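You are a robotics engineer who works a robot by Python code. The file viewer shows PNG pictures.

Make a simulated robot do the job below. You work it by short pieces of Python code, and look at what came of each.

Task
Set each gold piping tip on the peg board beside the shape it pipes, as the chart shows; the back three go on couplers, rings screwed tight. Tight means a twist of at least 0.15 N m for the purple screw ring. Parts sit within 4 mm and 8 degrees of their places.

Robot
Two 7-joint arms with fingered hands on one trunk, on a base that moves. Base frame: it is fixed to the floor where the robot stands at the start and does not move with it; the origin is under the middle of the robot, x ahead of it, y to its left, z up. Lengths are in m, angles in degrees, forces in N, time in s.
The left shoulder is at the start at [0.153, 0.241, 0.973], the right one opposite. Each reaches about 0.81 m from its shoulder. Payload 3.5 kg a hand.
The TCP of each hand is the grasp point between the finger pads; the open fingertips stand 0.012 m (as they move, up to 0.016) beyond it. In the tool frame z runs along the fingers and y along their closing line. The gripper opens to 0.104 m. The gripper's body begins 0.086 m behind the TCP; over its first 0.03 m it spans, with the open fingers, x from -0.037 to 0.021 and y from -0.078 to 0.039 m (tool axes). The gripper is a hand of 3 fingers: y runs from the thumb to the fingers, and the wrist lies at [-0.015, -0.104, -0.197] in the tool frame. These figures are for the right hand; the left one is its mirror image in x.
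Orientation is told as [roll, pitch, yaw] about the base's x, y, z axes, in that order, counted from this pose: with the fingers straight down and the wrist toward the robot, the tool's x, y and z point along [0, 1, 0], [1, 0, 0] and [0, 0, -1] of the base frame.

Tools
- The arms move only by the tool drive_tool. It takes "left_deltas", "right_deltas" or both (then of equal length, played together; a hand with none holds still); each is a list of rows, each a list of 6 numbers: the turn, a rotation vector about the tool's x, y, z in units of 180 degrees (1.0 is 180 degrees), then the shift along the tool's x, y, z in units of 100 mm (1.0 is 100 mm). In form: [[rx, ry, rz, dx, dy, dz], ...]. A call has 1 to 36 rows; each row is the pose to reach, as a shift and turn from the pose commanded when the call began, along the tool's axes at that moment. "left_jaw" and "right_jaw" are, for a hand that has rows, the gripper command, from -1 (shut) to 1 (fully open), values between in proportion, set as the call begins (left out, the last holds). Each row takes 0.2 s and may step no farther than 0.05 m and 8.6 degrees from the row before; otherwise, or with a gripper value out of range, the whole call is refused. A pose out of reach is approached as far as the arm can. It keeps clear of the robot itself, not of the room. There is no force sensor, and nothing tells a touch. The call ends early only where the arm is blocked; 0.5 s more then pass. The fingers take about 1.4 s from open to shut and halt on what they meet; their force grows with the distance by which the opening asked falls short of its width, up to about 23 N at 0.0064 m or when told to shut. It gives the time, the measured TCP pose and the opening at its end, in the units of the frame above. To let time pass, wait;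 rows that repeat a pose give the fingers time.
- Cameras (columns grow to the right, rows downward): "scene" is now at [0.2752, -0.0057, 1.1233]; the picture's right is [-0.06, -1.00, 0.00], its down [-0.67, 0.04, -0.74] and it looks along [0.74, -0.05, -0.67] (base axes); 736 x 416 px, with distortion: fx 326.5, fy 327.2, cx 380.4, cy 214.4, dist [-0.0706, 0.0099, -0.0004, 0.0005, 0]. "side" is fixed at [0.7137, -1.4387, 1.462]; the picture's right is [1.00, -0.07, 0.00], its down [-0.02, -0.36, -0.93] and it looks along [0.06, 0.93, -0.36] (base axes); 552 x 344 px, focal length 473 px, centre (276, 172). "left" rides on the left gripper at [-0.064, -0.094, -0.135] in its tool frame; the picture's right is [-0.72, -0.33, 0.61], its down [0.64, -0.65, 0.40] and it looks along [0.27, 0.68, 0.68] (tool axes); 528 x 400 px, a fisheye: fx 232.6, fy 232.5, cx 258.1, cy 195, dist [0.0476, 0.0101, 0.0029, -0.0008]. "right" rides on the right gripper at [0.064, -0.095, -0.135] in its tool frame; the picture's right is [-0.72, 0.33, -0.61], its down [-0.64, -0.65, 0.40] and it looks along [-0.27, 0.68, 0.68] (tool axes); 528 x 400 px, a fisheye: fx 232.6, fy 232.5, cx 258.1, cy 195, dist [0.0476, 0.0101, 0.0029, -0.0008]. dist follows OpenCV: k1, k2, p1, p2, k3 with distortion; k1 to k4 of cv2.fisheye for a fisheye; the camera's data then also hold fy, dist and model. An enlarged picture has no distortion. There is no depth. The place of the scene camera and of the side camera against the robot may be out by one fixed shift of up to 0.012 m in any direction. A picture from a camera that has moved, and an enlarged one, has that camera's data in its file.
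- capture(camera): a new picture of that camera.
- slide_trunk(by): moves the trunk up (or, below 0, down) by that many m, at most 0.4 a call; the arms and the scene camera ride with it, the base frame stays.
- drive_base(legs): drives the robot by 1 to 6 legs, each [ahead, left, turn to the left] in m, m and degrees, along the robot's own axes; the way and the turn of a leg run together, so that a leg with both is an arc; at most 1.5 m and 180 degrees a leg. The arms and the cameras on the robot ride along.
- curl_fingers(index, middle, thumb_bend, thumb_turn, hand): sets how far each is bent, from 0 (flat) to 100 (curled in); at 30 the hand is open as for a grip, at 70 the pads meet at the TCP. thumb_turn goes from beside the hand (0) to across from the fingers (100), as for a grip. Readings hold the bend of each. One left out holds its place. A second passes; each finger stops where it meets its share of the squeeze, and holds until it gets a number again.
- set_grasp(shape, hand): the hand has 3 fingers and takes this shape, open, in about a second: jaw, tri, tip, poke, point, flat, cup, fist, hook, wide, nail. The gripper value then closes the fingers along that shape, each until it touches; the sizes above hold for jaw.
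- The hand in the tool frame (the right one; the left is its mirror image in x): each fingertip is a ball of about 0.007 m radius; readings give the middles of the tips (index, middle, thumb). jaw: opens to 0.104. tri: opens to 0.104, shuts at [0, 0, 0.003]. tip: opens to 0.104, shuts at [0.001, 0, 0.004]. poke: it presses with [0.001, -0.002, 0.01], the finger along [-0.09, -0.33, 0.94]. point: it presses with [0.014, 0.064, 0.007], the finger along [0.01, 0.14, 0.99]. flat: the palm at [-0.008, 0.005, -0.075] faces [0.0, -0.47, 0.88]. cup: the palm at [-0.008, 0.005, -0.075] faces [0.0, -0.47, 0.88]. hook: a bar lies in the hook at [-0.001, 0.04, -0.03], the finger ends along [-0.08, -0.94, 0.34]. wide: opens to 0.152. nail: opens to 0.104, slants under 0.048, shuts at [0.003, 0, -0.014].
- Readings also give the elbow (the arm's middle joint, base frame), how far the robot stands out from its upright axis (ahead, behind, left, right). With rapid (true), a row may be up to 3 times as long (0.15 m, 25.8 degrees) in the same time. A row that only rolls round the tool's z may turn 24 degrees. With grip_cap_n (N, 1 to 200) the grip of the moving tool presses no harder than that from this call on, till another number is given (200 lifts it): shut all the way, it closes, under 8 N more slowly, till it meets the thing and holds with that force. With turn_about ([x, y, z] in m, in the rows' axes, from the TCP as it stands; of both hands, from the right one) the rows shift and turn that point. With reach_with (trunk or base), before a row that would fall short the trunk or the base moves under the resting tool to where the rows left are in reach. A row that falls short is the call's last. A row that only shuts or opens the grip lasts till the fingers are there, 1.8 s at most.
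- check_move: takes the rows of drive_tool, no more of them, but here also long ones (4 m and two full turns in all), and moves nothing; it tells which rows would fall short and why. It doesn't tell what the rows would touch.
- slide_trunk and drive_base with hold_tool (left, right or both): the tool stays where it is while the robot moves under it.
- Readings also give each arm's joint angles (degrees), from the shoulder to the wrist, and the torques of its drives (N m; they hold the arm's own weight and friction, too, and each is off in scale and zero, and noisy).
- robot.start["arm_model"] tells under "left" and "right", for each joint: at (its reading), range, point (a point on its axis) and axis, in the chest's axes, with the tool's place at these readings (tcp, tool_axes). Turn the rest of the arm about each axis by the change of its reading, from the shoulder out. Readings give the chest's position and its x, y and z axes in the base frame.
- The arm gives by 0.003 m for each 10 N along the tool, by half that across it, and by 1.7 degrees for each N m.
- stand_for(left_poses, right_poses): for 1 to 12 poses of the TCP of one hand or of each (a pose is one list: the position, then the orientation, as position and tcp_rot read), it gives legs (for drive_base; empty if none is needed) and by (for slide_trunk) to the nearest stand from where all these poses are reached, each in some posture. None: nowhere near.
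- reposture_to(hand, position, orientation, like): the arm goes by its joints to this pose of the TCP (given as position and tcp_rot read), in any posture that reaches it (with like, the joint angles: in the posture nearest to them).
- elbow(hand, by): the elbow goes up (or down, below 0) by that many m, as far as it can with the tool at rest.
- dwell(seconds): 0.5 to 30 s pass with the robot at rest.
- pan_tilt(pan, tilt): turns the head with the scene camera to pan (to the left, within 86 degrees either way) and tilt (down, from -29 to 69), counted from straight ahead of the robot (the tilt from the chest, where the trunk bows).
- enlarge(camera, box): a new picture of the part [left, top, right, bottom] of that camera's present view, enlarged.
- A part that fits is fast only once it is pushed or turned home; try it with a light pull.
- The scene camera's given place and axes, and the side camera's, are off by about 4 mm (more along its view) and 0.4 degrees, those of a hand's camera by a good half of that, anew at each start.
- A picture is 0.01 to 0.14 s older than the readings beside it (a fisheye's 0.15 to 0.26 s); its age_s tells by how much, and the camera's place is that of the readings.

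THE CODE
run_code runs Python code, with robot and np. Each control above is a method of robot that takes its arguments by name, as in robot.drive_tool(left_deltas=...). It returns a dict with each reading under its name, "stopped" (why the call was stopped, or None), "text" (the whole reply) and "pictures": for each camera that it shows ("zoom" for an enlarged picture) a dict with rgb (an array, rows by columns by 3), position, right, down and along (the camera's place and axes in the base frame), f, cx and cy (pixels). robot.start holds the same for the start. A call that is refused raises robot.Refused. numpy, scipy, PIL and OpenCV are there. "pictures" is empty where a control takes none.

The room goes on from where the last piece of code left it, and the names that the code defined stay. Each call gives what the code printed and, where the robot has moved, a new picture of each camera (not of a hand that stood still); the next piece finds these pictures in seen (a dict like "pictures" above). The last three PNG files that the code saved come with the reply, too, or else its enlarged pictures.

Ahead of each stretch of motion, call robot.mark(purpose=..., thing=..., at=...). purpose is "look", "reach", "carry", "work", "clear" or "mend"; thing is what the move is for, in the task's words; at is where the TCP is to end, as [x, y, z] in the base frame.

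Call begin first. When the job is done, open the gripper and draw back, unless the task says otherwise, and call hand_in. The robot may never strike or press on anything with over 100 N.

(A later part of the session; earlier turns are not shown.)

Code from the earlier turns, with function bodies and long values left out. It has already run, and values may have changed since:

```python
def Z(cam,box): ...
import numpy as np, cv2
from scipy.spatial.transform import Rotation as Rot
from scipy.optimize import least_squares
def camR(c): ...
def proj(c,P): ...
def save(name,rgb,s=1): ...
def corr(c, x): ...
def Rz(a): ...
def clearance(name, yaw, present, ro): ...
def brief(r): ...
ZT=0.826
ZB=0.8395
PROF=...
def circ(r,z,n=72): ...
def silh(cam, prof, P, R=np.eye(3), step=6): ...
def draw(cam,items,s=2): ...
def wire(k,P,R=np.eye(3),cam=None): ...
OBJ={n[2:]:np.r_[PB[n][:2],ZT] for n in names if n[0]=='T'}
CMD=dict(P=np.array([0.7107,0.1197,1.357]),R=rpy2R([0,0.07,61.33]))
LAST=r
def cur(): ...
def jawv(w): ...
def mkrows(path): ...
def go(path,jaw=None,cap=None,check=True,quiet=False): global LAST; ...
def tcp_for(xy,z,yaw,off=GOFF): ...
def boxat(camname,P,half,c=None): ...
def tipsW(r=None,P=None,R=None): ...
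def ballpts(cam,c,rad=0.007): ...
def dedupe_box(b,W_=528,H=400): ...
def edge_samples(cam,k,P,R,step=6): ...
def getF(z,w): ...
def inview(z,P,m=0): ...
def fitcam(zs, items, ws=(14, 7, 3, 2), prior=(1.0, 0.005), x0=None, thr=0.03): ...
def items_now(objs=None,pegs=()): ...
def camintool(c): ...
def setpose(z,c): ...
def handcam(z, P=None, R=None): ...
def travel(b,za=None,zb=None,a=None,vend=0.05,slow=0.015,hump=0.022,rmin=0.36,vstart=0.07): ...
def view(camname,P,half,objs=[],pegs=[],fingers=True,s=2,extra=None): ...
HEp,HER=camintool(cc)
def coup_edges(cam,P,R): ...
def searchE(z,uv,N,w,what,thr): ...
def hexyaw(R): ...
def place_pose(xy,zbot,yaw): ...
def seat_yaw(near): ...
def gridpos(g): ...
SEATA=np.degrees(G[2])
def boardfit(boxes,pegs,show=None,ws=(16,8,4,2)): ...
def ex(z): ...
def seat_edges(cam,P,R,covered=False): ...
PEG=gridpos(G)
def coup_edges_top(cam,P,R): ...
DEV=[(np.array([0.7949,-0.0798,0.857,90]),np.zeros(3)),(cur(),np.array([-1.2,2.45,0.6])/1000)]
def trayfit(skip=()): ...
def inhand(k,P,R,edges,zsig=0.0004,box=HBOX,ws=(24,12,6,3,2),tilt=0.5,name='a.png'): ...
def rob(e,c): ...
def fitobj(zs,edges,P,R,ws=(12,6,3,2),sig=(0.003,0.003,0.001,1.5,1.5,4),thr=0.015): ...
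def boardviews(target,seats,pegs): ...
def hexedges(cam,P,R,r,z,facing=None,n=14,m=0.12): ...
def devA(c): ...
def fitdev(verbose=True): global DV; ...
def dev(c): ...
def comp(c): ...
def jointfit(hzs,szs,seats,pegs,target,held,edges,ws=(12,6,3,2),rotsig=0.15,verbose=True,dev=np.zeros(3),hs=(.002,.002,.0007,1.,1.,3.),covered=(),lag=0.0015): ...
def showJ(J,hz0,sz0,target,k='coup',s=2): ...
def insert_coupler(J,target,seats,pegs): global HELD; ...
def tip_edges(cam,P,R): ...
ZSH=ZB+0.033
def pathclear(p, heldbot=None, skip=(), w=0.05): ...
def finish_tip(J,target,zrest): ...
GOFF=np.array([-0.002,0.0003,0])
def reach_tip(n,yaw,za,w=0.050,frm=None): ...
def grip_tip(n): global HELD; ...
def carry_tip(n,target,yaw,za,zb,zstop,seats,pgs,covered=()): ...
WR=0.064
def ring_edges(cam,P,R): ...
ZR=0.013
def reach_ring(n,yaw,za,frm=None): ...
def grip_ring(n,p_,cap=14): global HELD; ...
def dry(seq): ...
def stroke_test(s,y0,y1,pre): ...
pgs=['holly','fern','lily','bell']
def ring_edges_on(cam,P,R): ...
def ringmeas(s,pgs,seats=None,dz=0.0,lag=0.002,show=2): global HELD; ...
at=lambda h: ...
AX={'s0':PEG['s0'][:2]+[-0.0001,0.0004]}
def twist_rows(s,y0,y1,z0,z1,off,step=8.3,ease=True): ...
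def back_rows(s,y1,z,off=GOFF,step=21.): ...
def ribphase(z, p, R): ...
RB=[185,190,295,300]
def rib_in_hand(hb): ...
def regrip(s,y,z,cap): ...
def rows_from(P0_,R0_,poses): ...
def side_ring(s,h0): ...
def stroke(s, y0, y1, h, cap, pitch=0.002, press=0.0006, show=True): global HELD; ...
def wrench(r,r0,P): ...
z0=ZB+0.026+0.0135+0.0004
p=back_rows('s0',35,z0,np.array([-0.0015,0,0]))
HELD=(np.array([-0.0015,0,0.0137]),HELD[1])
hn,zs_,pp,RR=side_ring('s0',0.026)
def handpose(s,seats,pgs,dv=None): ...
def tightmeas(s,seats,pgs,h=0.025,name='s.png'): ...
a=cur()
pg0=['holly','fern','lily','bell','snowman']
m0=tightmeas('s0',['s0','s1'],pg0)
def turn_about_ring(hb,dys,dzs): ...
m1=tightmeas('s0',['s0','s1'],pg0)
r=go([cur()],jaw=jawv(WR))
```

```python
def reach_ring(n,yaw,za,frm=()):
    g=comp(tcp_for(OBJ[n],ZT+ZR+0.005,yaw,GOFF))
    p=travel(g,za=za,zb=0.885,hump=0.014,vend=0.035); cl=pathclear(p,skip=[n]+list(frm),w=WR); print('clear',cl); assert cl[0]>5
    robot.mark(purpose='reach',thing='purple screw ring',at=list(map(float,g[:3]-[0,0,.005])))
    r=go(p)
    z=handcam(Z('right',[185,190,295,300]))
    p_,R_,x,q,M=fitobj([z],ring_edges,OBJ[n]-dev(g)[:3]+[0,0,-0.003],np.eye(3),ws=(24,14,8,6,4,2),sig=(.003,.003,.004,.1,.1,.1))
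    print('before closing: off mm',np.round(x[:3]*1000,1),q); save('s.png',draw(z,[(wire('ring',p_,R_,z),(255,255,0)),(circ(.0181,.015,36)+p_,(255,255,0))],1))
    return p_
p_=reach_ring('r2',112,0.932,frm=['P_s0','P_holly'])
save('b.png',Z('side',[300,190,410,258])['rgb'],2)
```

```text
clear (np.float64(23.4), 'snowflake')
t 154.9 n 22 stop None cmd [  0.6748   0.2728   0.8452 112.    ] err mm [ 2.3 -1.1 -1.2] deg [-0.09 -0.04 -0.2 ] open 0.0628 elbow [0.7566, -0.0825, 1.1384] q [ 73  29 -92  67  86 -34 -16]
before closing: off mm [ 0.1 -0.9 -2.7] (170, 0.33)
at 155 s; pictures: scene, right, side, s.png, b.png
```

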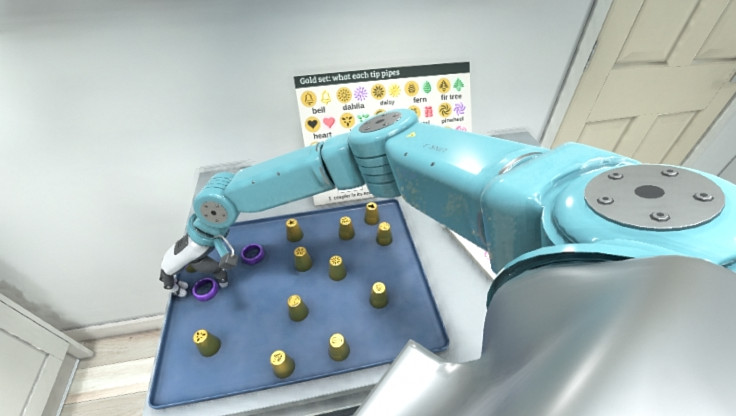

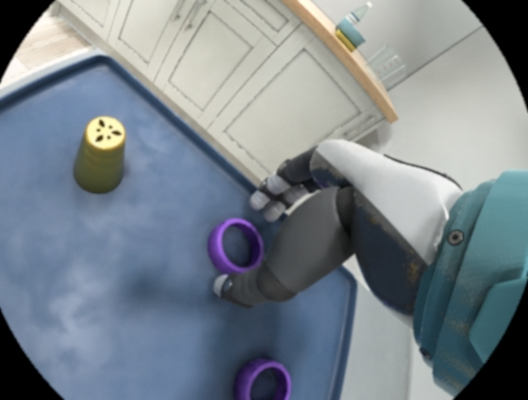

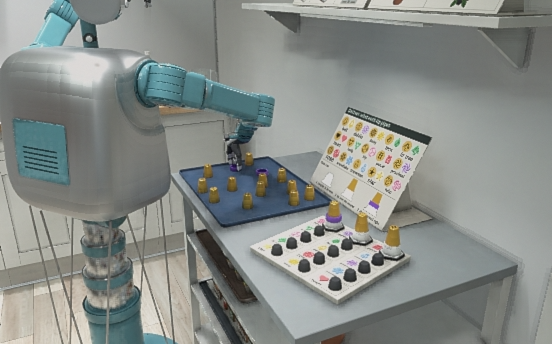

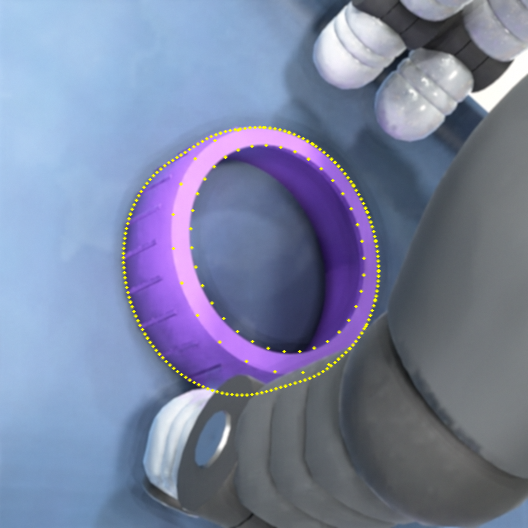

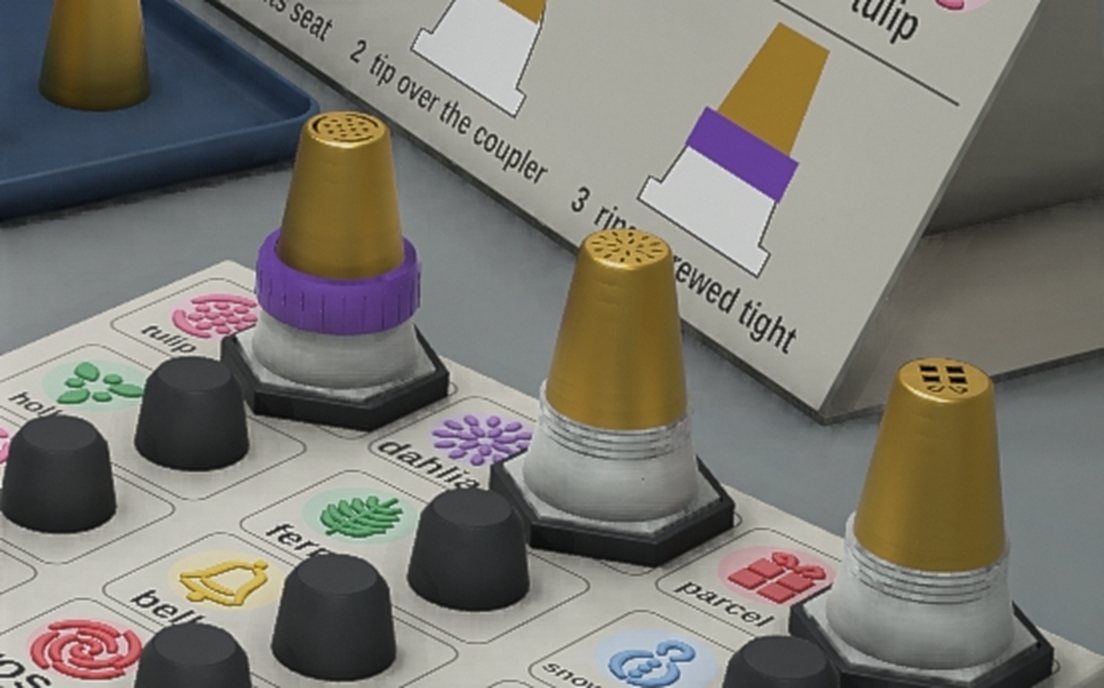

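```python
pr=grip_ring('r2',p_)
for y0,y1 in [(90,-95),(85,-95),(80,-100),(80,-90),(75,-85)]:
    pre=[list(cur()+[0,0,0.07,0]),[*PEG['s1'][:2],0.955,y0]]
    print(y0,y1,stroke_test('s1',y0,y1,pre))
```

```text
t 157.2 n 1 stop None cmd [  0.6749   0.2719   0.8402 112.    ] err mm [ 2.3 -1.3 -0.9] deg [ 0.   0.  -0.2] open 0.0392 elbow [0.7553, -0.0774, 1.1396] q [ 72  29 -92  67  86 -34 -17]
[[0.0056, 0.0251, 0.0033], [-0.0113, 0.0245, 0.0039], [0.0003, -0.0292, 0.0028]]
in tool [-1.41 -2.04 14.84] tilt [-0.081   0.3909] (135, 0.43)
90 -95 every row is in reach
85 -95 every row is in reach
80 -100 every row is in reach
80 -90 every row is in reach
75 -85 every row is in reach
at 157 s; pictures: scene, right, side, a.png
```

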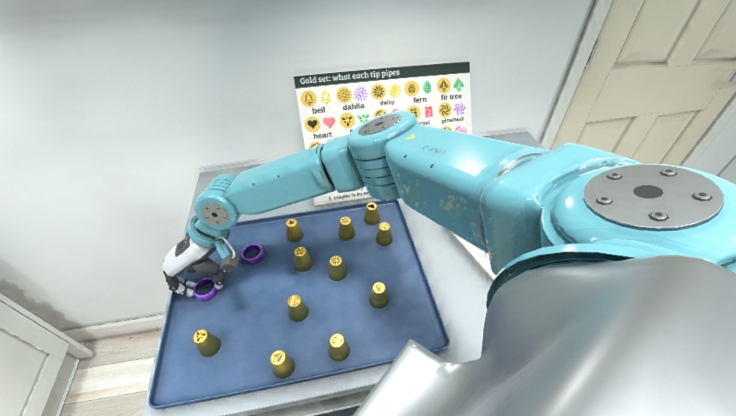

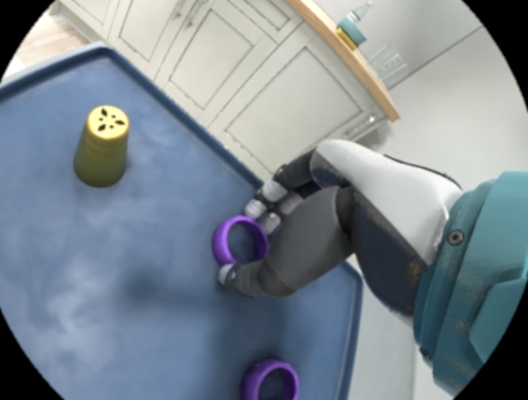

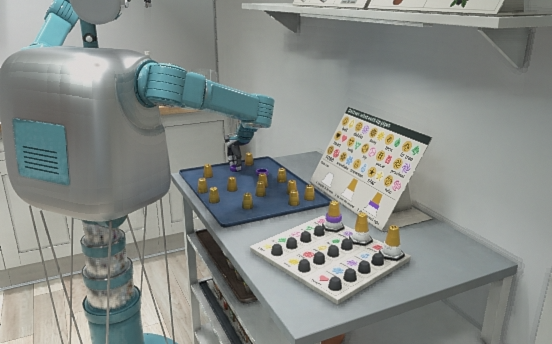

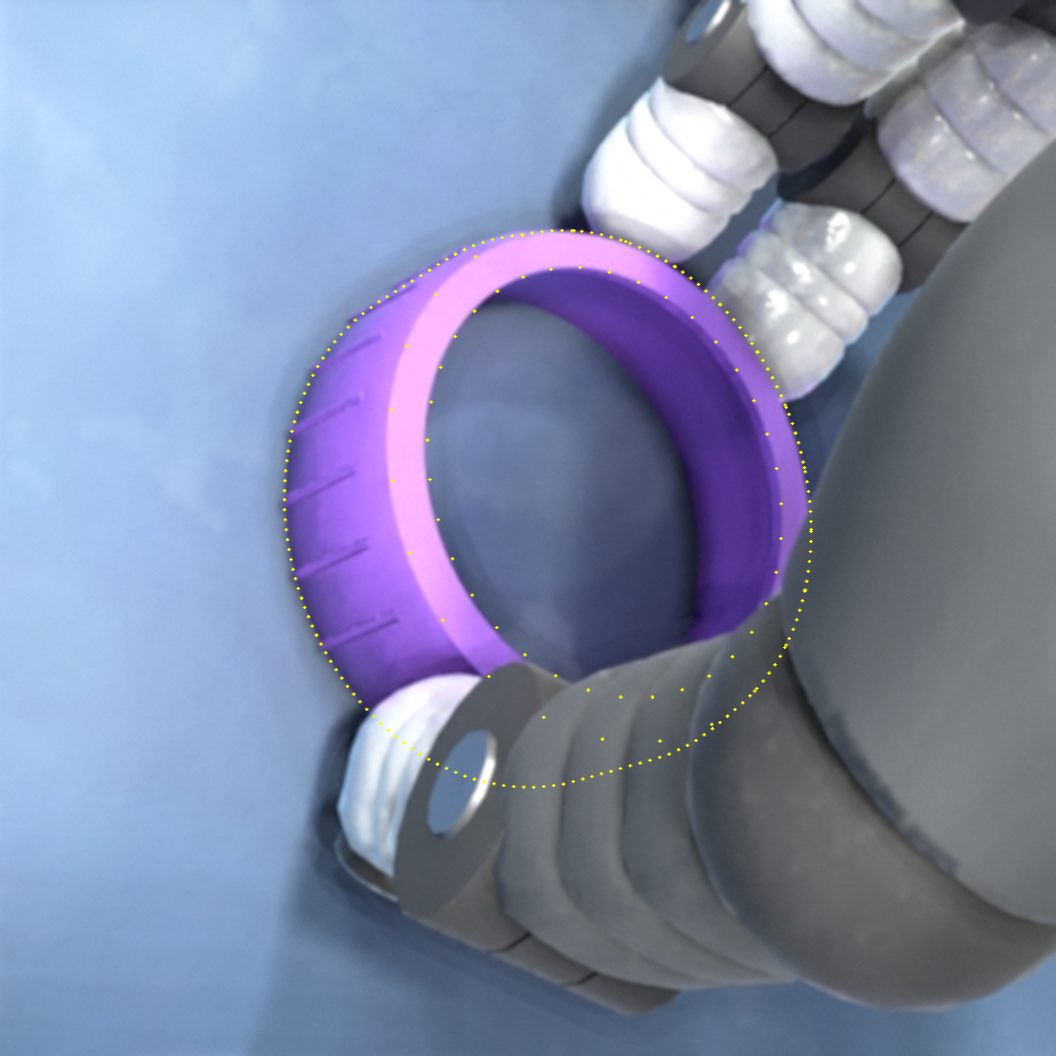

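```python
def carry_ring(s,y0,seats,pgs,name):
    global HELD
    tgt=comp(place_pose(PEG[s],ZSH+0.007,y0))
    p=travel(tgt,za=0.893,zb=0.942,vend=0.035,hump=0.014,slow=0.02); cl=pathclear(p,heldbot=0.015,skip=['P_'+s],w=0.04); print('clear',cl,len(p)); assert cl[0]>5
    robot.mark(purpose='carry',thing='purple screw ring onto the %s tip and coupler'%name,at=list(map(float,tgt[:3]-[0,0,.011])))
    r=go(p)
    hzs,szs=boardviews(s,seats,pgs)
    J=jointfit(hzs,szs,seats,pgs,s,HELD,ring_edges_on,ws=(24,14,10,6,3,2),dev=dev(cur())[:3]+[0,0,.003],hs=(.002,.002,.001,1.5,1.5,.1),lag=0.004,covered=seats); showJ(J,hzs[0],szs[0],s,'ring'); print('dev model',dev(cur())*1000)
    HELD=(J['Rw'].T@(J['p']-J['Pw']),J['Rw'].T@J['R']); print('held',HELD[0]*1000)
    return J
pg1=['holly','fern','lily','bell','snowman','pinwheel']
J=carry_ring('s1',85,['s1','s2'],pg1,'dahlia')
```

```text
clear (np.float64(18.8), 'P_s0') 25
t 162.7 n 25 stop None cmd [ 1.0191 -0.3327  0.8939 85.    ] err mm [ 2.  -0.9 -0.5] deg [-0.28  0.23  0.1 ] open 0.0377 elbow [0.7795, -0.4157, 1.2102] q [ 113  100 -145   45  158  -65 -104]
hand true-cmd mm [-0.98  1.8  -0.77] deg [-0.03 -0.01 -0.03] lag -0.96 n 555 med 0.22
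held - target mm [ 1.14  1.91 38.5 ] yaw -4.45 tilt [-0.02  0.26]
dev model [-1.4642  1.1929  0.454   0.    ]
held [-1.9522 -0.6849 15.119 ]
at 163 s; pictures: scene, right, side, a.png, b.png
```

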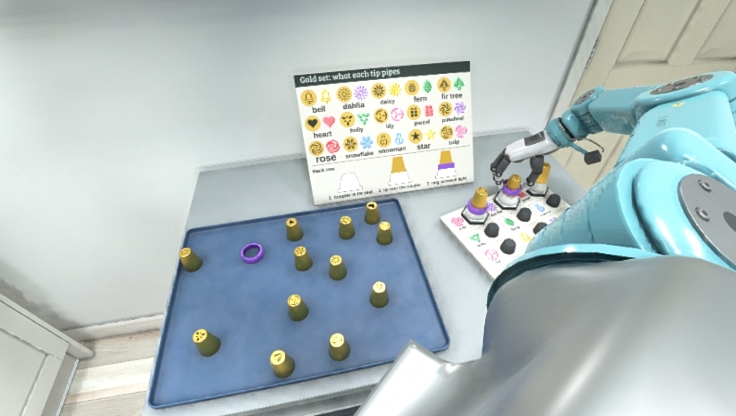

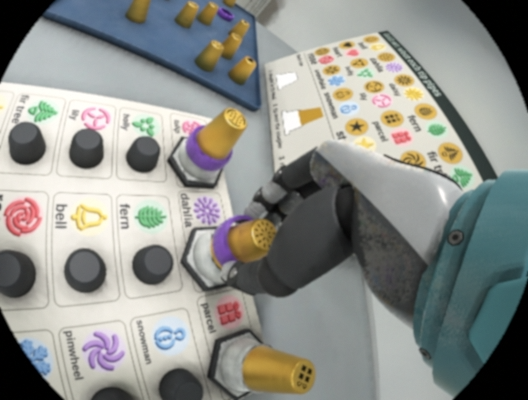

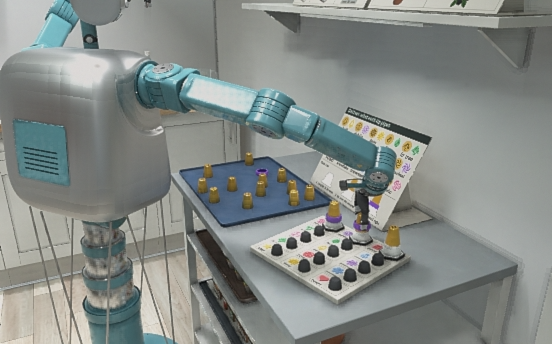

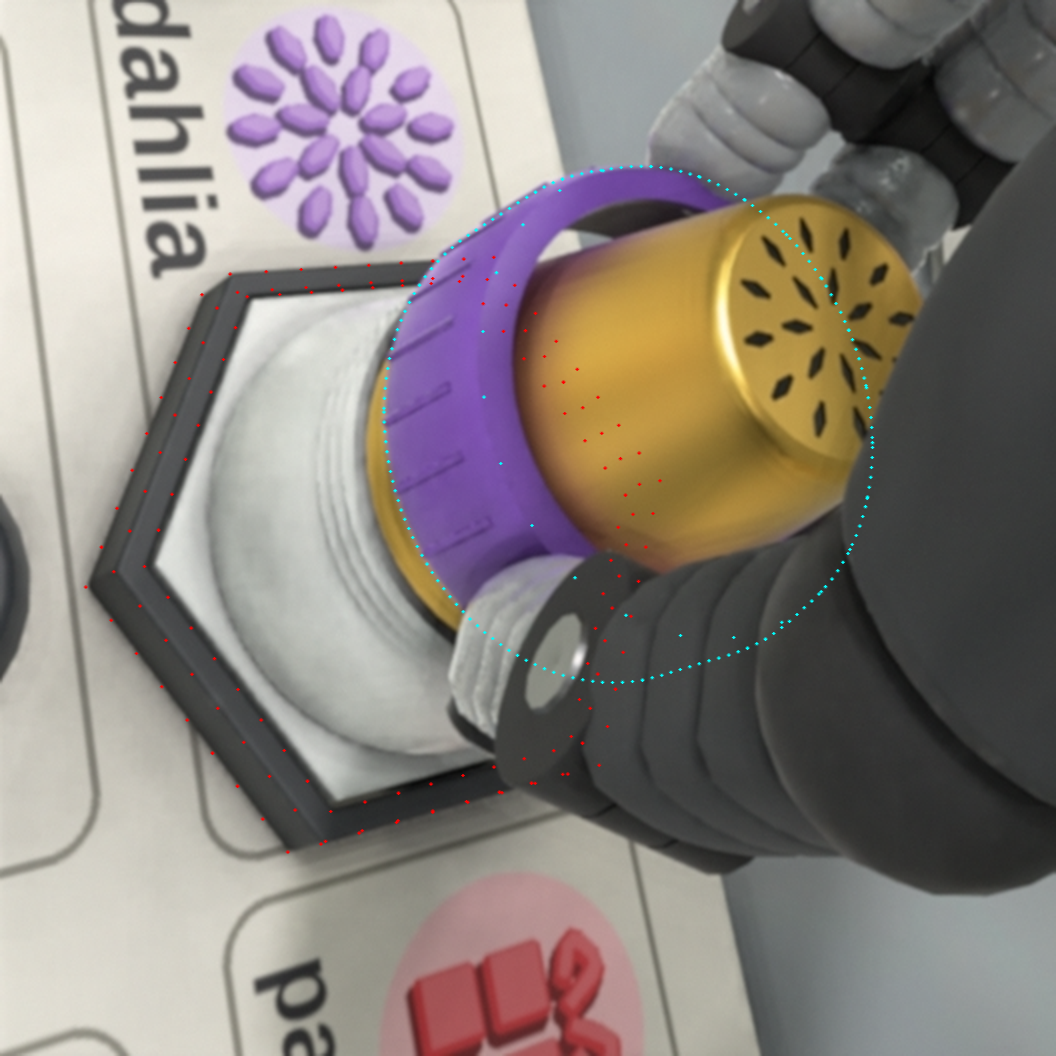

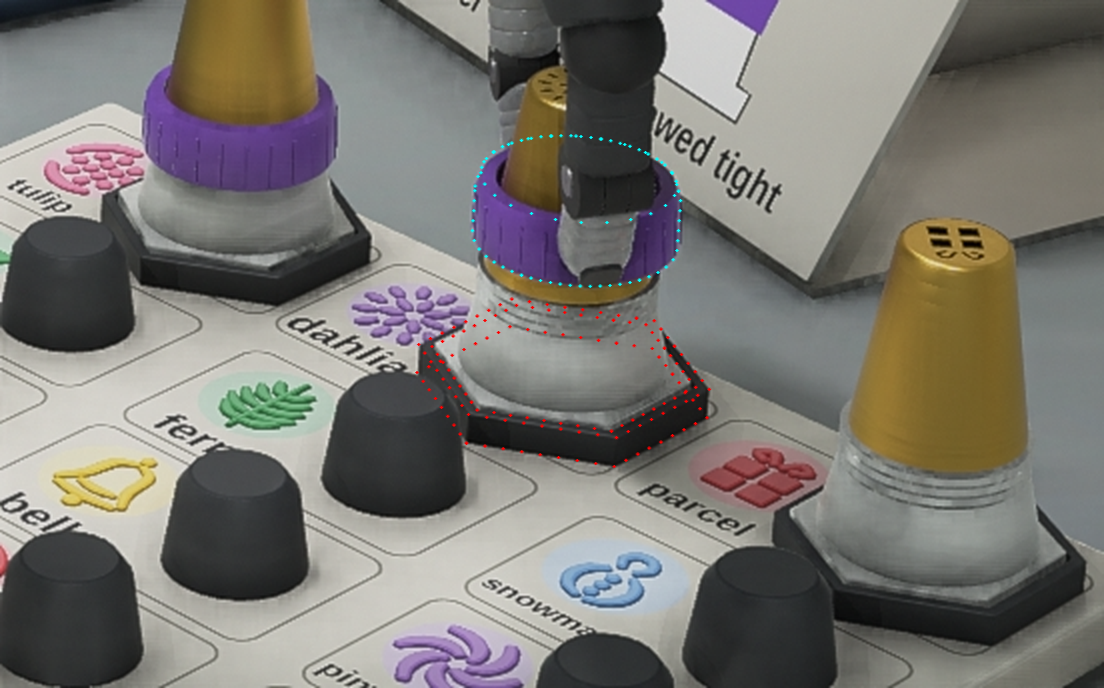

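```python
def ring_down(J,s,seats,pgs):
    global HELD
    DEV.append((cur(),J['Pw']-CMD['P'])); fitdev(False)
    d=J['p']-PEG[s]; a=cur(); b=a+[-d[0],-d[1],0,0]; Z0=a[2]-d[2]
    at=lambda h:np.r_[b[:2],Z0+h,b[3]]
    go([at(d[2]-0.0012),at(0.035),at(0.032),at(0.0295),at(0.028),at(0.028)])
    J=ringmeas(s,pgs,seats,dz=0.001,show=1); HELD=J['held']; return J
J=ring_down(J,'s1',['s1','s2'],pg1)
AX['s1']=PEG['s1'][:2].copy()
if (J['p']-PEG['s1'])[2]<0.0303:
    ph0=rib_in_hand(HELD[0])[0]
    robot.mark(purpose='work',thing='purple screw ring on the dahlia coupler',at=list(map(float,cur()[:3])))
    a=cur(); p=twist_rows('s1',85,-95,a[2],a[2]-0.0012,HELD[0]); r=go(p+[p[-1]])
    ph1,c1,hb1,z1_=rib_in_hand(HELD[0]); print('ribs',ph0,ph1,c1,hb1*1000); save('s.png',z1_['rgb'])
```

```text
t 165.3 n 6 stop None cmd [ 1.0179 -0.3347  0.8834 85.    ] err mm [ 3.5 -1.6  0.4] deg [0.01 0.1  0.1 ] open 0.0373 elbow [0.7546, -0.4201, 1.1356] q [ 154  116 -136   44  105  -80  -91]
hand true-cmd mm [-1.4   1.66  0.76] deg [-0.03 -0.05 -0.03] lag 0.41 n 550 med 0.22
held - target mm [-0.15  0.11 29.48] yaw -4.42 tilt [-0.16  0.08]
in tool [-2.19 -0.41 15.17]
t 170.8 n 24 stop None cmd [  1.0218  -0.3358   0.8822 -95.    ] err mm [ 1.4 -1.7  1.3] deg [ 0.   0.  -0.2] open 0.0367 elbow [0.8104, -0.3497, 1.228] q [  94   86 -126   66   80  -83  142]
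ribs 4.2 4.6 0.53 [-1.4999 -0.3862 15.4609]
at 171 s; pictures: scene, right, side, a.png, b.png, s.png
```

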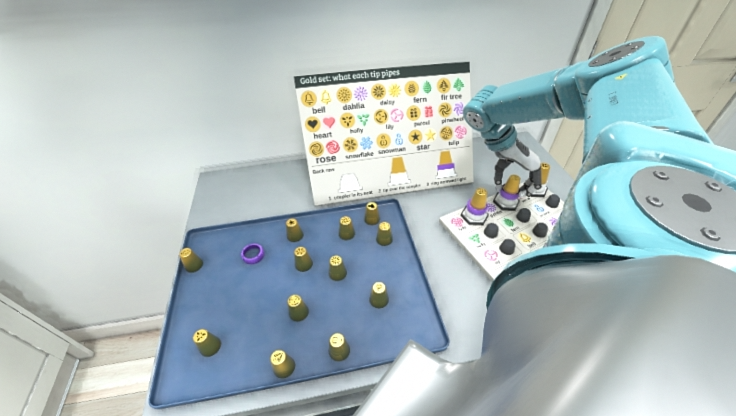

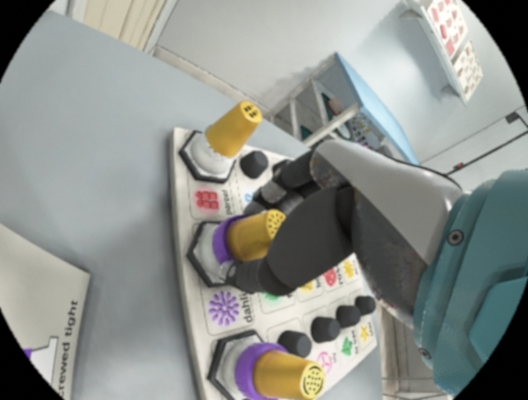

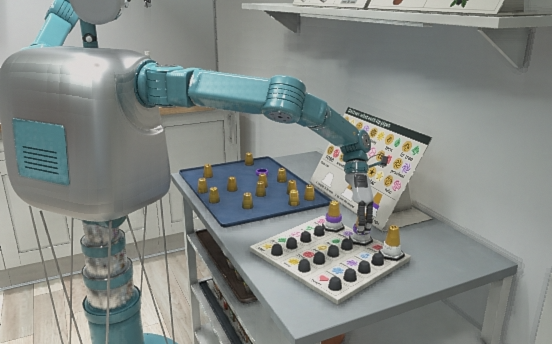

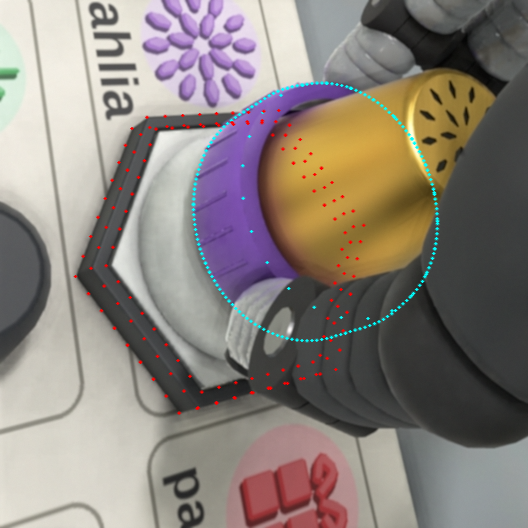

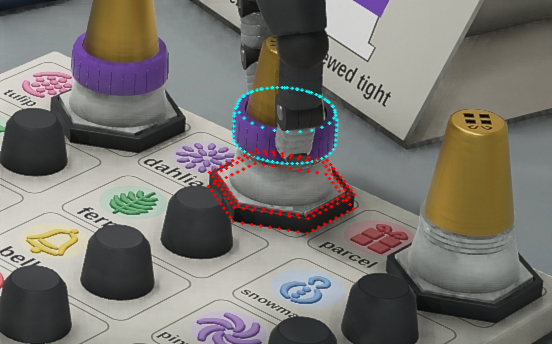

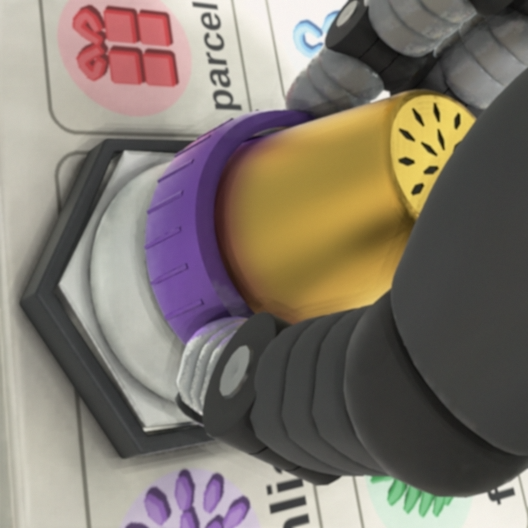

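```python
def regrip(s,y0,h,cap):
    z0=ZB+h+0.0135+0.0004
    go([cur()],jaw=jawv(0.060),quiet=True)
    go(back_rows(s,y0,z0,np.array([-0.0015,0,0])))
    r=go([cur()],jaw=-1,cap=cap,quiet=True)
    ph0,c0,hb,zg=rib_in_hand(np.array([-0.0015,0,0.0137]))
    hn,zs_,pp,RR=side_ring(s,h); print('height (side)',round(hn*1000,2),'rib',ph0,c0,'in tool',np.round(hb*1000,1))
    save('b.png',draw(zs_,[(wire('ring',pp,RR,zs_),(0,255,255)),(wire('seat',PEG[s],Rz(SEATA)),(255,0,0))],2))
    return hn,ph0,hb
def twist(s,dy,ph0,hb,press=0.0008,pitch=0.003,hold=1):
    a=cur(); p=twist_rows(s,a[3],a[3]-dy,a[2]-press,a[2]-press-pitch*dy/360,hb); r=go(p+[p[-1]]*hold)
    ph1,c1,hb1,z1_=rib_in_hand(hb); slip=(ph1-ph0+7.5)%15-7.5
    print('slip mod 15',round(slip,1),c1,'in tool',np.round(hb1*1000,1),'tq',r['right_joint torques']); save('s.png',z1_['rgb']); return slip
hn,ph0,hb=regrip('s1',78,0.028,12)
sl=twist('s1',180,ph0,hb)
if abs(sl)<2:
    hn2,ph0,hb=regrip('s1',78,hn-0.0015,18)
    m0=tightmeas('s1',['s1','s2'],pg1,h=hn2)
```

```text
t 175.8 n 10 stop None cmd [ 1.0187 -0.3348  0.8814 78.    ] err mm [ 3.1 -3.8  1.2] deg [-0.04 -0.2   0.1 ] open 0.0588 elbow [0.7957, -0.3862, 1.2446] q [ 10  95 -77  50  22  57  62]
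height (side) 27.98 rib 12.6 0.53 in tool [-1.7 -0.3 13.9]
t 184.0 n 24 stop None cmd [   1.0212   -0.3359    0.8791 -102.    ] err mm [ 0.8 -1.  -0.4] deg [0.  0.  0.1] open 0.0372 elbow [0.8098, -0.3463, 1.203] q [ 41  83 -65  60  76 -90 143]
slip mod 15 -1.1 0.58 in tool [-1.4  0.3 13.8] tq [4.16, 9.91, 2.76, -1.1, -0.36, -0.32, -0.07]
t 187.8 n 10 stop None cmd [ 1.0187 -0.3348  0.8799 78.    ] err mm [ 2.7 -2.4  0.9] deg [-0.14 -0.17  0.  ] open 0.0594 elbow [0.7829, -0.4108, 1.2332] q [  80   97 -131   50    2   55   71]
height (side) 26.51 rib 12.2 0.52 in tool [-2.4  0.1 13.8]
hand dev mm [-1.8   1.82 -0.59] deg [-0.14 -0.23 -0.41] (655, 0.24) | ring mm [ 0.4  0.1 26.4] tilt [-0.1 -0.7] rib(world) 14.7 0.52 | read yaw err -0.2 tq [1.38, 4.1, 2.04, -3.11, 0.71, 0.21, -0.09]
at 189 s; pictures: scene, right, side, s.png, b.png
```

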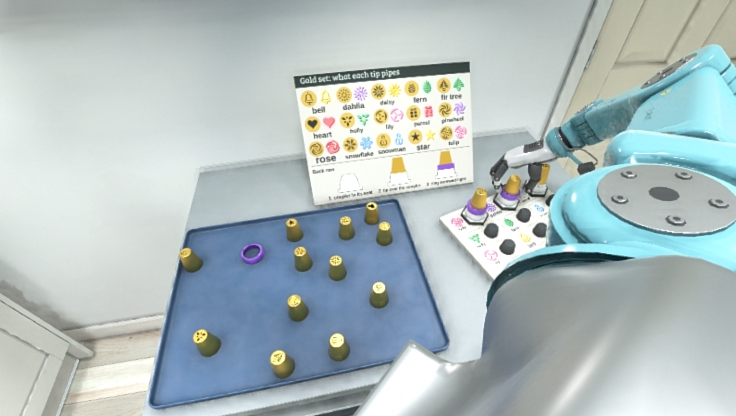

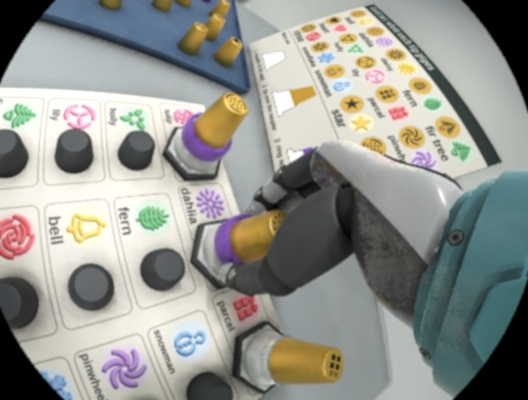

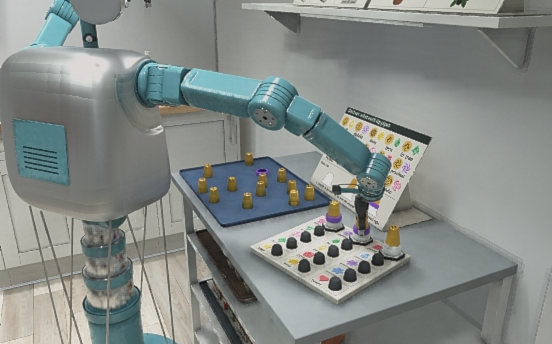

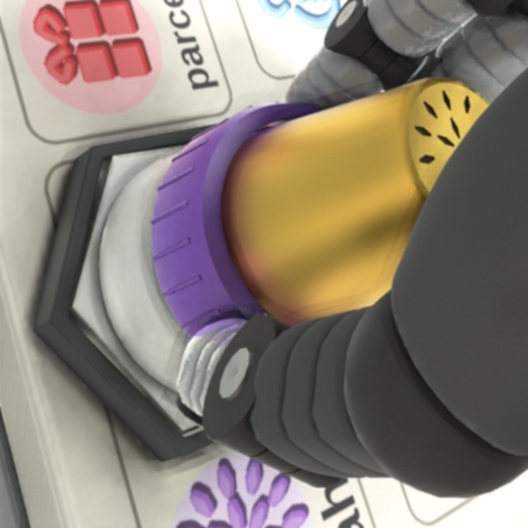

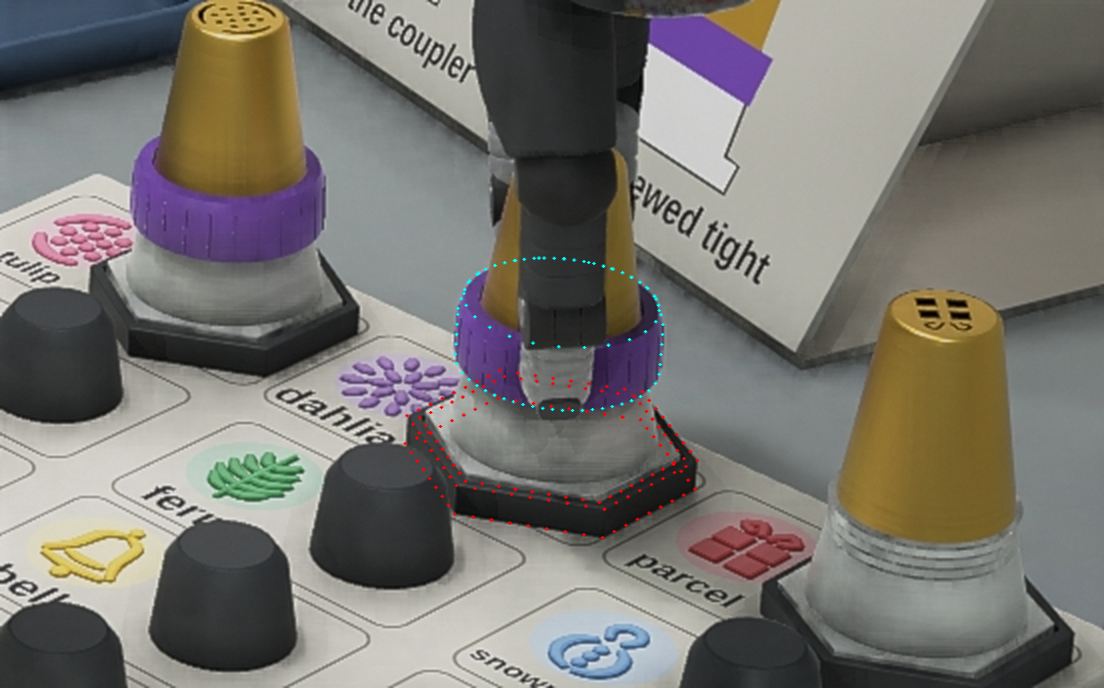

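```python
def tighten_rows(s,dy,hb,rem,press=0.002):
    a=cur(); y0=a[3]; p=twist_rows(s,y0,y0-dy,a[2],a[2],hb)
    out=[]
    for c in p:
        t=y0-c[3]; c=c.copy(); c[2]=a[2]-0.003*min(t,rem)/360-0.0008*min(1,t/8)-(press-0.0008)*np.clip((t-rem+50)/40,0,1); out.append(c)
    return out
p=tighten_rows('s1',191,hb,180); print(dry(tighten_rows('s1',205,hb,180)))
r=go(p+[p[-1]]*3); brief(r)
m1=tightmeas('s1',['s0','s1','s2'],pg1); save('a.png',m1['z']['rgb'],2)
```

```text
every row is in reach
t 195.1 n 28 stop None cmd [   1.0219   -0.336     0.8764 -113.    ] err mm [ 2.3 -2.2  2.1] deg [0.08 0.18 0.1 ] open 0.0361 elbow [0.8094, -0.3306, 1.1852] q [ 42  78 -61  49  76 -96 145]
t 195.1 stopped None pos [1.0242, -0.3382, 0.8785] rot [-0.2, 0.0, -112.9] open 0.0361 elbow [0.8094, -0.3306, 1.1852] 
 q [42.1, 78.1, -61.0, 49.4, 76.1, -95.7, 144.6] tq [3.58, 10.3, 2.44, 0.09, 0.51, -1.21, 0.18] 
 tips [[0.0071, 0.0238, 0.0041], [-0.0103, 0.0257, 0.0034], [-0.0009, -0.0282, 0.0028]] chest [0.3075, -0.1485, 1.2479] base [0.2917, -0.18, 61.4]
hand dev mm [-0.58  0.76  0.56] deg [ 0.12  0.29 -0.11] (505, 0.24) | ring mm [-0.7  0.1 24.9] tilt [0.1 0.5] rib(world) 12.2 0.53 | read yaw err 0.1 tq [3.58, 10.3, 2.44, 0.09, 0.51, -1.21, 0.18]
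at 195 s; pictures: scene, right, side, a.png
```

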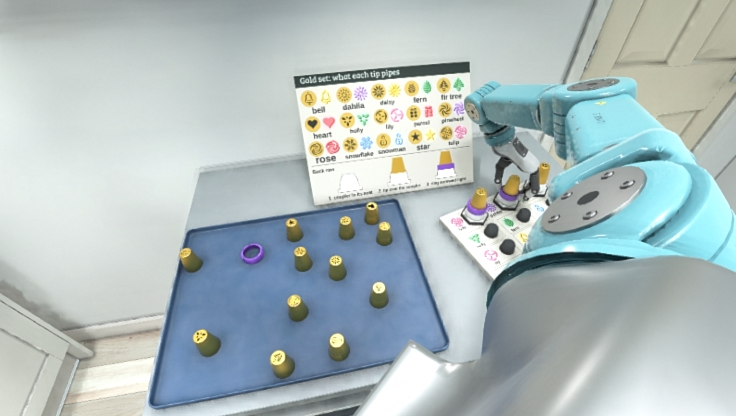

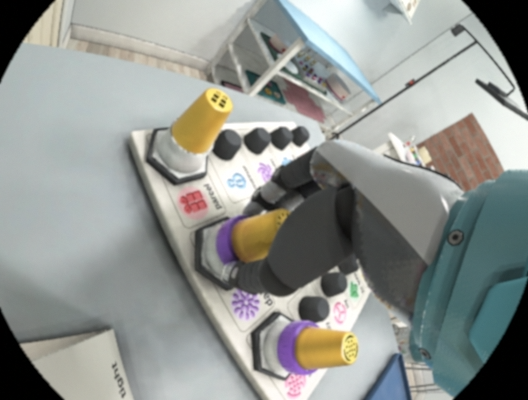

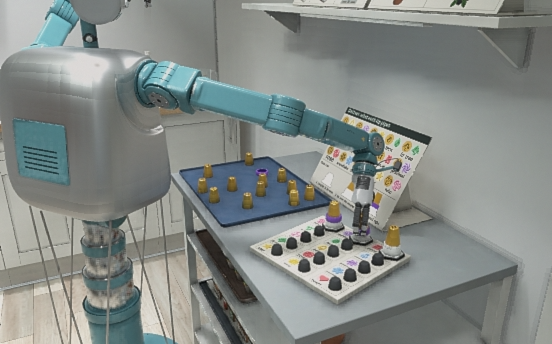

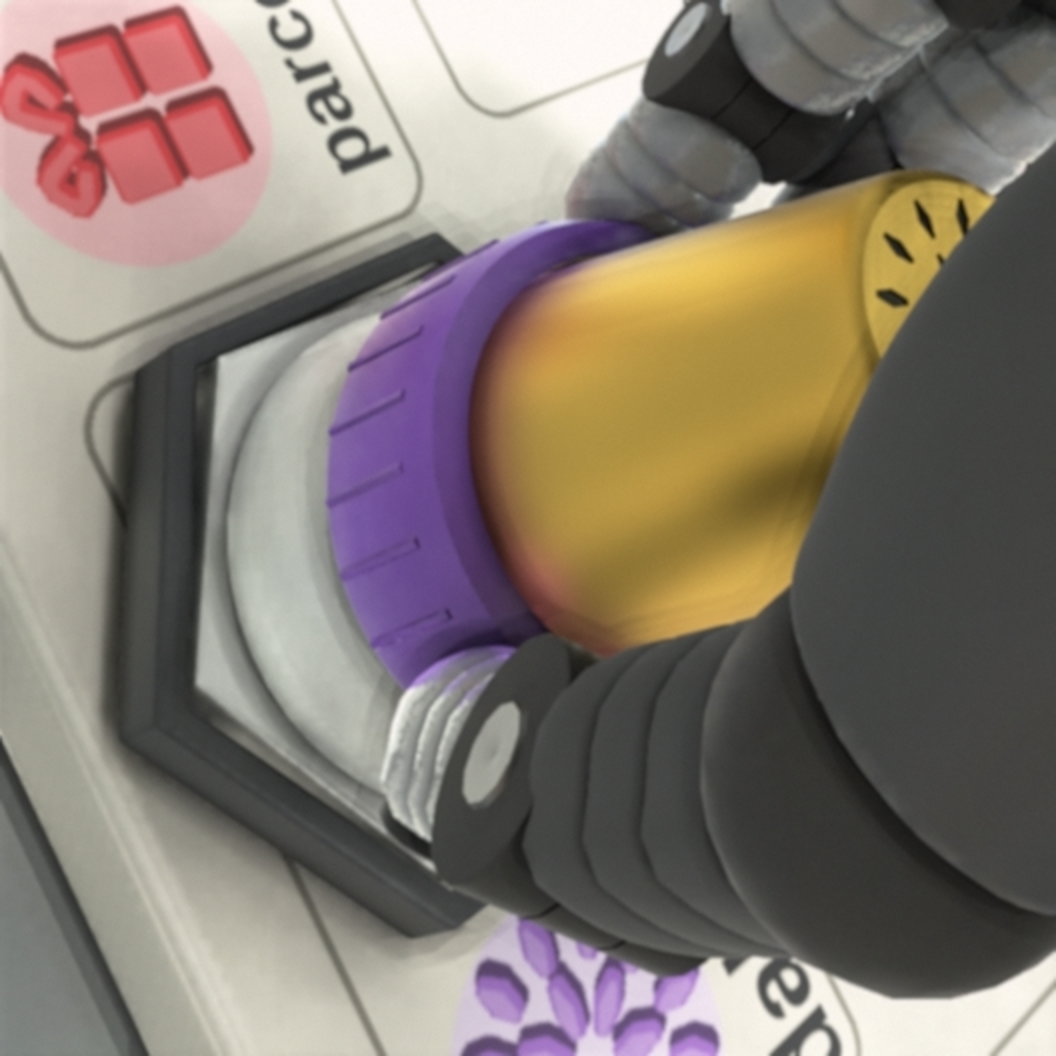

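```python
r=go(turn_about_ring(m1['hb'],[-3.5,-7,-7,-7,-7],[-0.0002]*5))
m2=tightmeas('s1',['s0','s1','s2'],pg1)
robot.mark(purpose='clear',thing='purple screw ring on the dahlia coupler',at=list(map(float,cur()[:3]+[0,0,0.055])))
r=go([cur()],jaw=jawv(WR))
m3=tightmeas('s1',['s0','s1','s2'],pg1); print(wrench(m2['r'],m3['r'],np.r_[AX['s1'],0.874]),wrench(m1['r'],m3['r'],np.r_[AX['s1'],0.874]))
print('spring-back',m2['rot']-m3['rot'])
save('a.png',np.hstack([m2['z']['rgb'],m3['z']['rgb']]))
```

```text
t 196.4 n 5 stop None cmd [   1.0217   -0.3364    0.8762 -120.    ] err mm [ 1.9 -3.   1.6] deg [-0.09  0.05  0.8 ] open 0.035 elbow [0.8125, -0.3177, 1.1785] q [ 44  75 -60  42  76 -98 146]
hand dev mm [0.27 0.09 0.74] deg [0.14 0.12 0.71] (341, 0.24) | ring mm [-0.6 -0.  25. ] tilt [-0.   0.2] rib(world) 10.8 0.54 | read yaw err 0.8 tq [4.27, 8.16, 2.15, -0.22, 0.99, -1.48, 0.33]
t 197.9 n 1 stop None cmd [   1.0217   -0.3364    0.8762 -120.    ] err mm [ 1.1 -1.4 -0.2] deg [ 0.14  0.04 -0.1 ] open 0.063 elbow [0.8165, -0.315, 1.1771] q [ 44  75 -60  42  76 -98 146]
hand dev mm [-0.96  1.22 -0.3 ] deg [ 0.17  0.12 -0.3 ] (340, 0.24) | ring mm [-0.5 -0.1 24.9] tilt [0.  0.7] rib(world) 11.6 0.56 | read yaw err -0.1 tq [4.51, 11.13, 2.23, -0.42, -0.46, -0.65, -0.05]
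(array([-5.13,  2.54, -2.71, -0.04, -0.01, -0.74]), array([1.03, 0.82, 1.13, 0.15, 0.19, 0.11])) (array([-3.61,  1.03, -0.74,  0.09, -0.03, -0.47]), array([1.02, 0.82, 1.1 , 0.16, 0.19, 0.11]))
spring-back [-0.0263  0.0017  1.011 ]
at 198 s; pictures: scene, right, side, a.png
```

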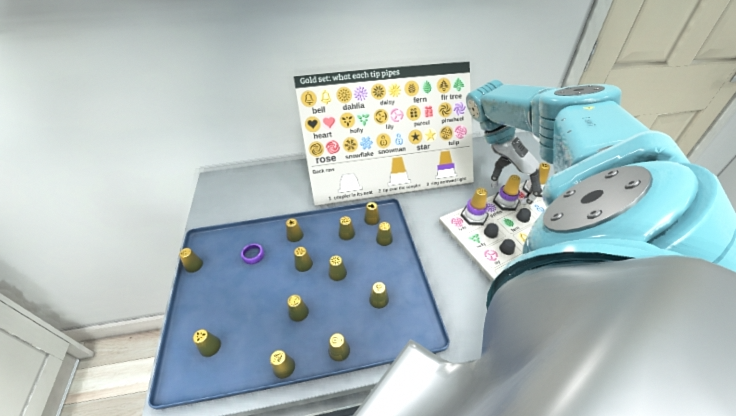

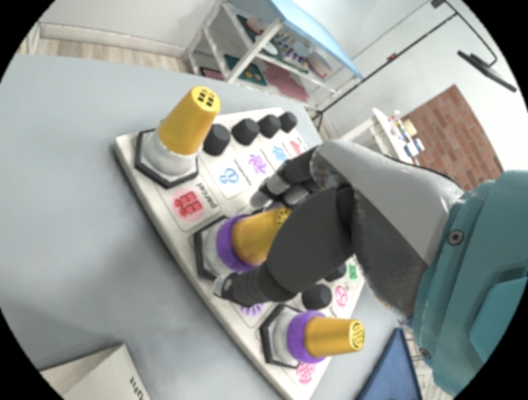

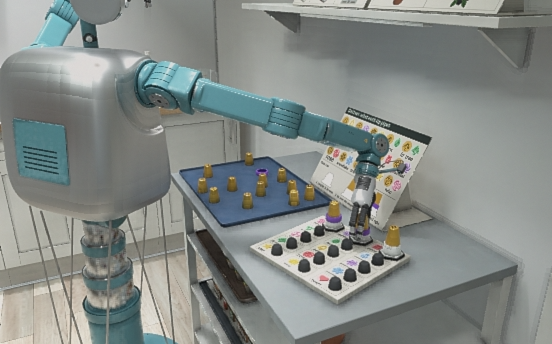

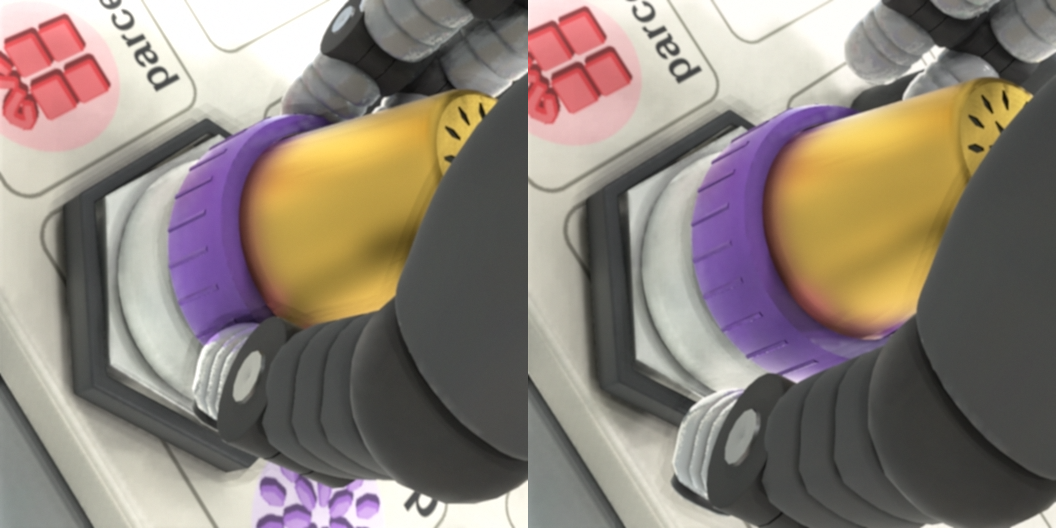

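```python
print([ (y,round(1000*clearance('r3',y,list(OBJ),0.039))) for y in range(0,120,10)])
p_=reach_ring('r3',45,0.932,frm=['P_s1','P_fern'])
```

```text
[(0, 36), (10, 44), (20, 53), (30, 59), (40, 64), (50, 56), (60, 49), (70, 43), (80, 39), (90, 37), (100, 38), (110, 32)]
clear (np.float64(8.0), 'P_s0')
t 204.3 n 30 stop None cmd [ 0.7735  0.2169  0.8451 45.    ] err mm [ 2.2 -1.9 -0.6] deg [ 0.07  0.07 -0.3 ] open 0.0632 elbow [0.7713, -0.1375, 1.107] q [ 61  37 -77  85  28 -65  75]
before closing: off mm [ 0.  -1.4 -2.2] (164, 0.33)
at 204 s; pictures: scene, right, side, s.png
```

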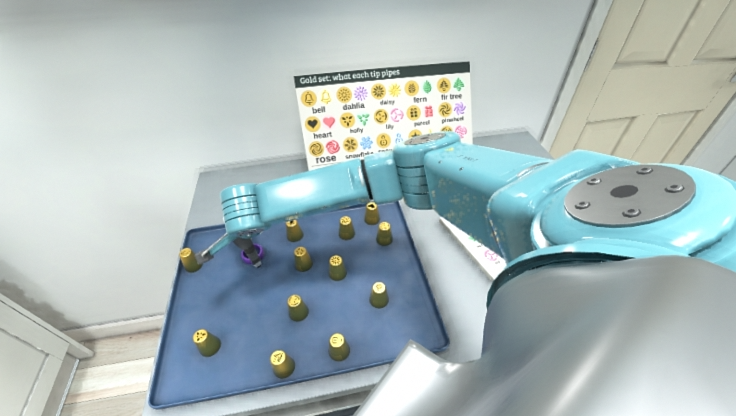

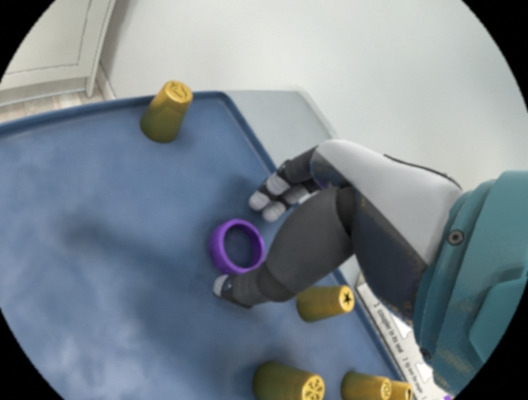

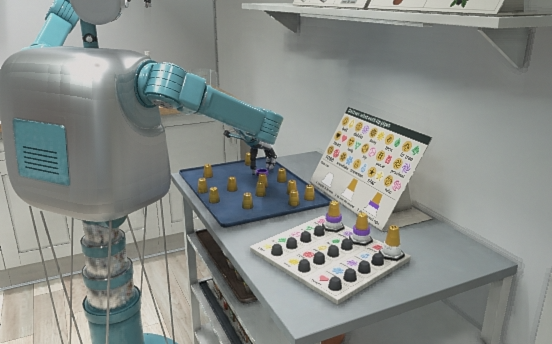

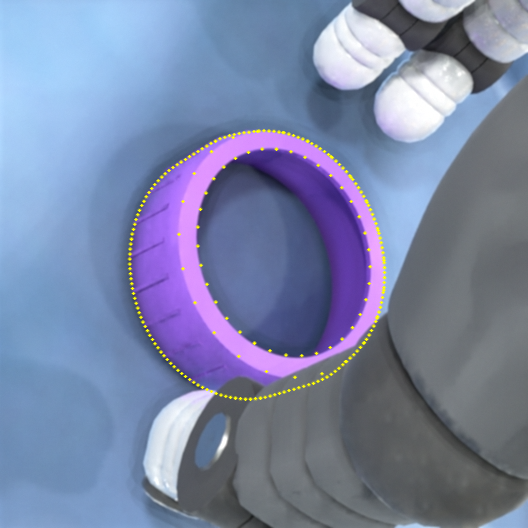

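```python
pr=grip_ring('r3',p_)
for y0,y1 in [(55,-85),(50,-90),(60,-80),(45,-80),(50,-70),(40,-72),(45,-67)]:
    pre=[list(cur()+[0,0,0.07,0]),[*PEG['s2'][:2],0.955,y0]]
    print(y0,y1,stroke_test('s2',y0,y1,pre))
```

```text
t 206.5 n 1 stop None cmd [ 0.7735  0.2156  0.8401 45.    ] err mm [ 3.1 -1.2 -0.2] deg [ 0.21 -0.07 -0.2 ] open 0.0394 elbow [0.7722, -0.1363, 1.108] q [ 61  37 -77  84  27 -65  75]
[[0.0056, 0.0244, 0.0046], [-0.0113, 0.0258, 0.0037], [-0.0003, -0.0285, 0.0032]]
in tool [-1.88 -1.14 15.05] tilt [0.202  0.7108] (137, 0.56)
55 -85 right hand would fall short: row 3, 19 (row 3: joint 1, 3 at its end (1 is at the shoulder); short by 0.026 m and 0.0 degrees; the last pose is in reach with the trunk moved by -0.05 m; with reach_with the robot looks for a place from which the rows are in reach)
50 -90 every row is in reach
60 -80 right hand would fall short: row 3, 4, 19 (row 3: the arm is stretched; short by 0.066 m and 0.0 degrees; the last pose is in reach with the trunk moved by -0.1 m; with reach_with the robot looks for a place from which the rows are in reach)
45 -80 every row is in reach
50 -70 every row is in reach
40 -72 every row is in reach
45 -67 every row is in reach
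at 206 s; pictures: scene, right, side, a.png
```

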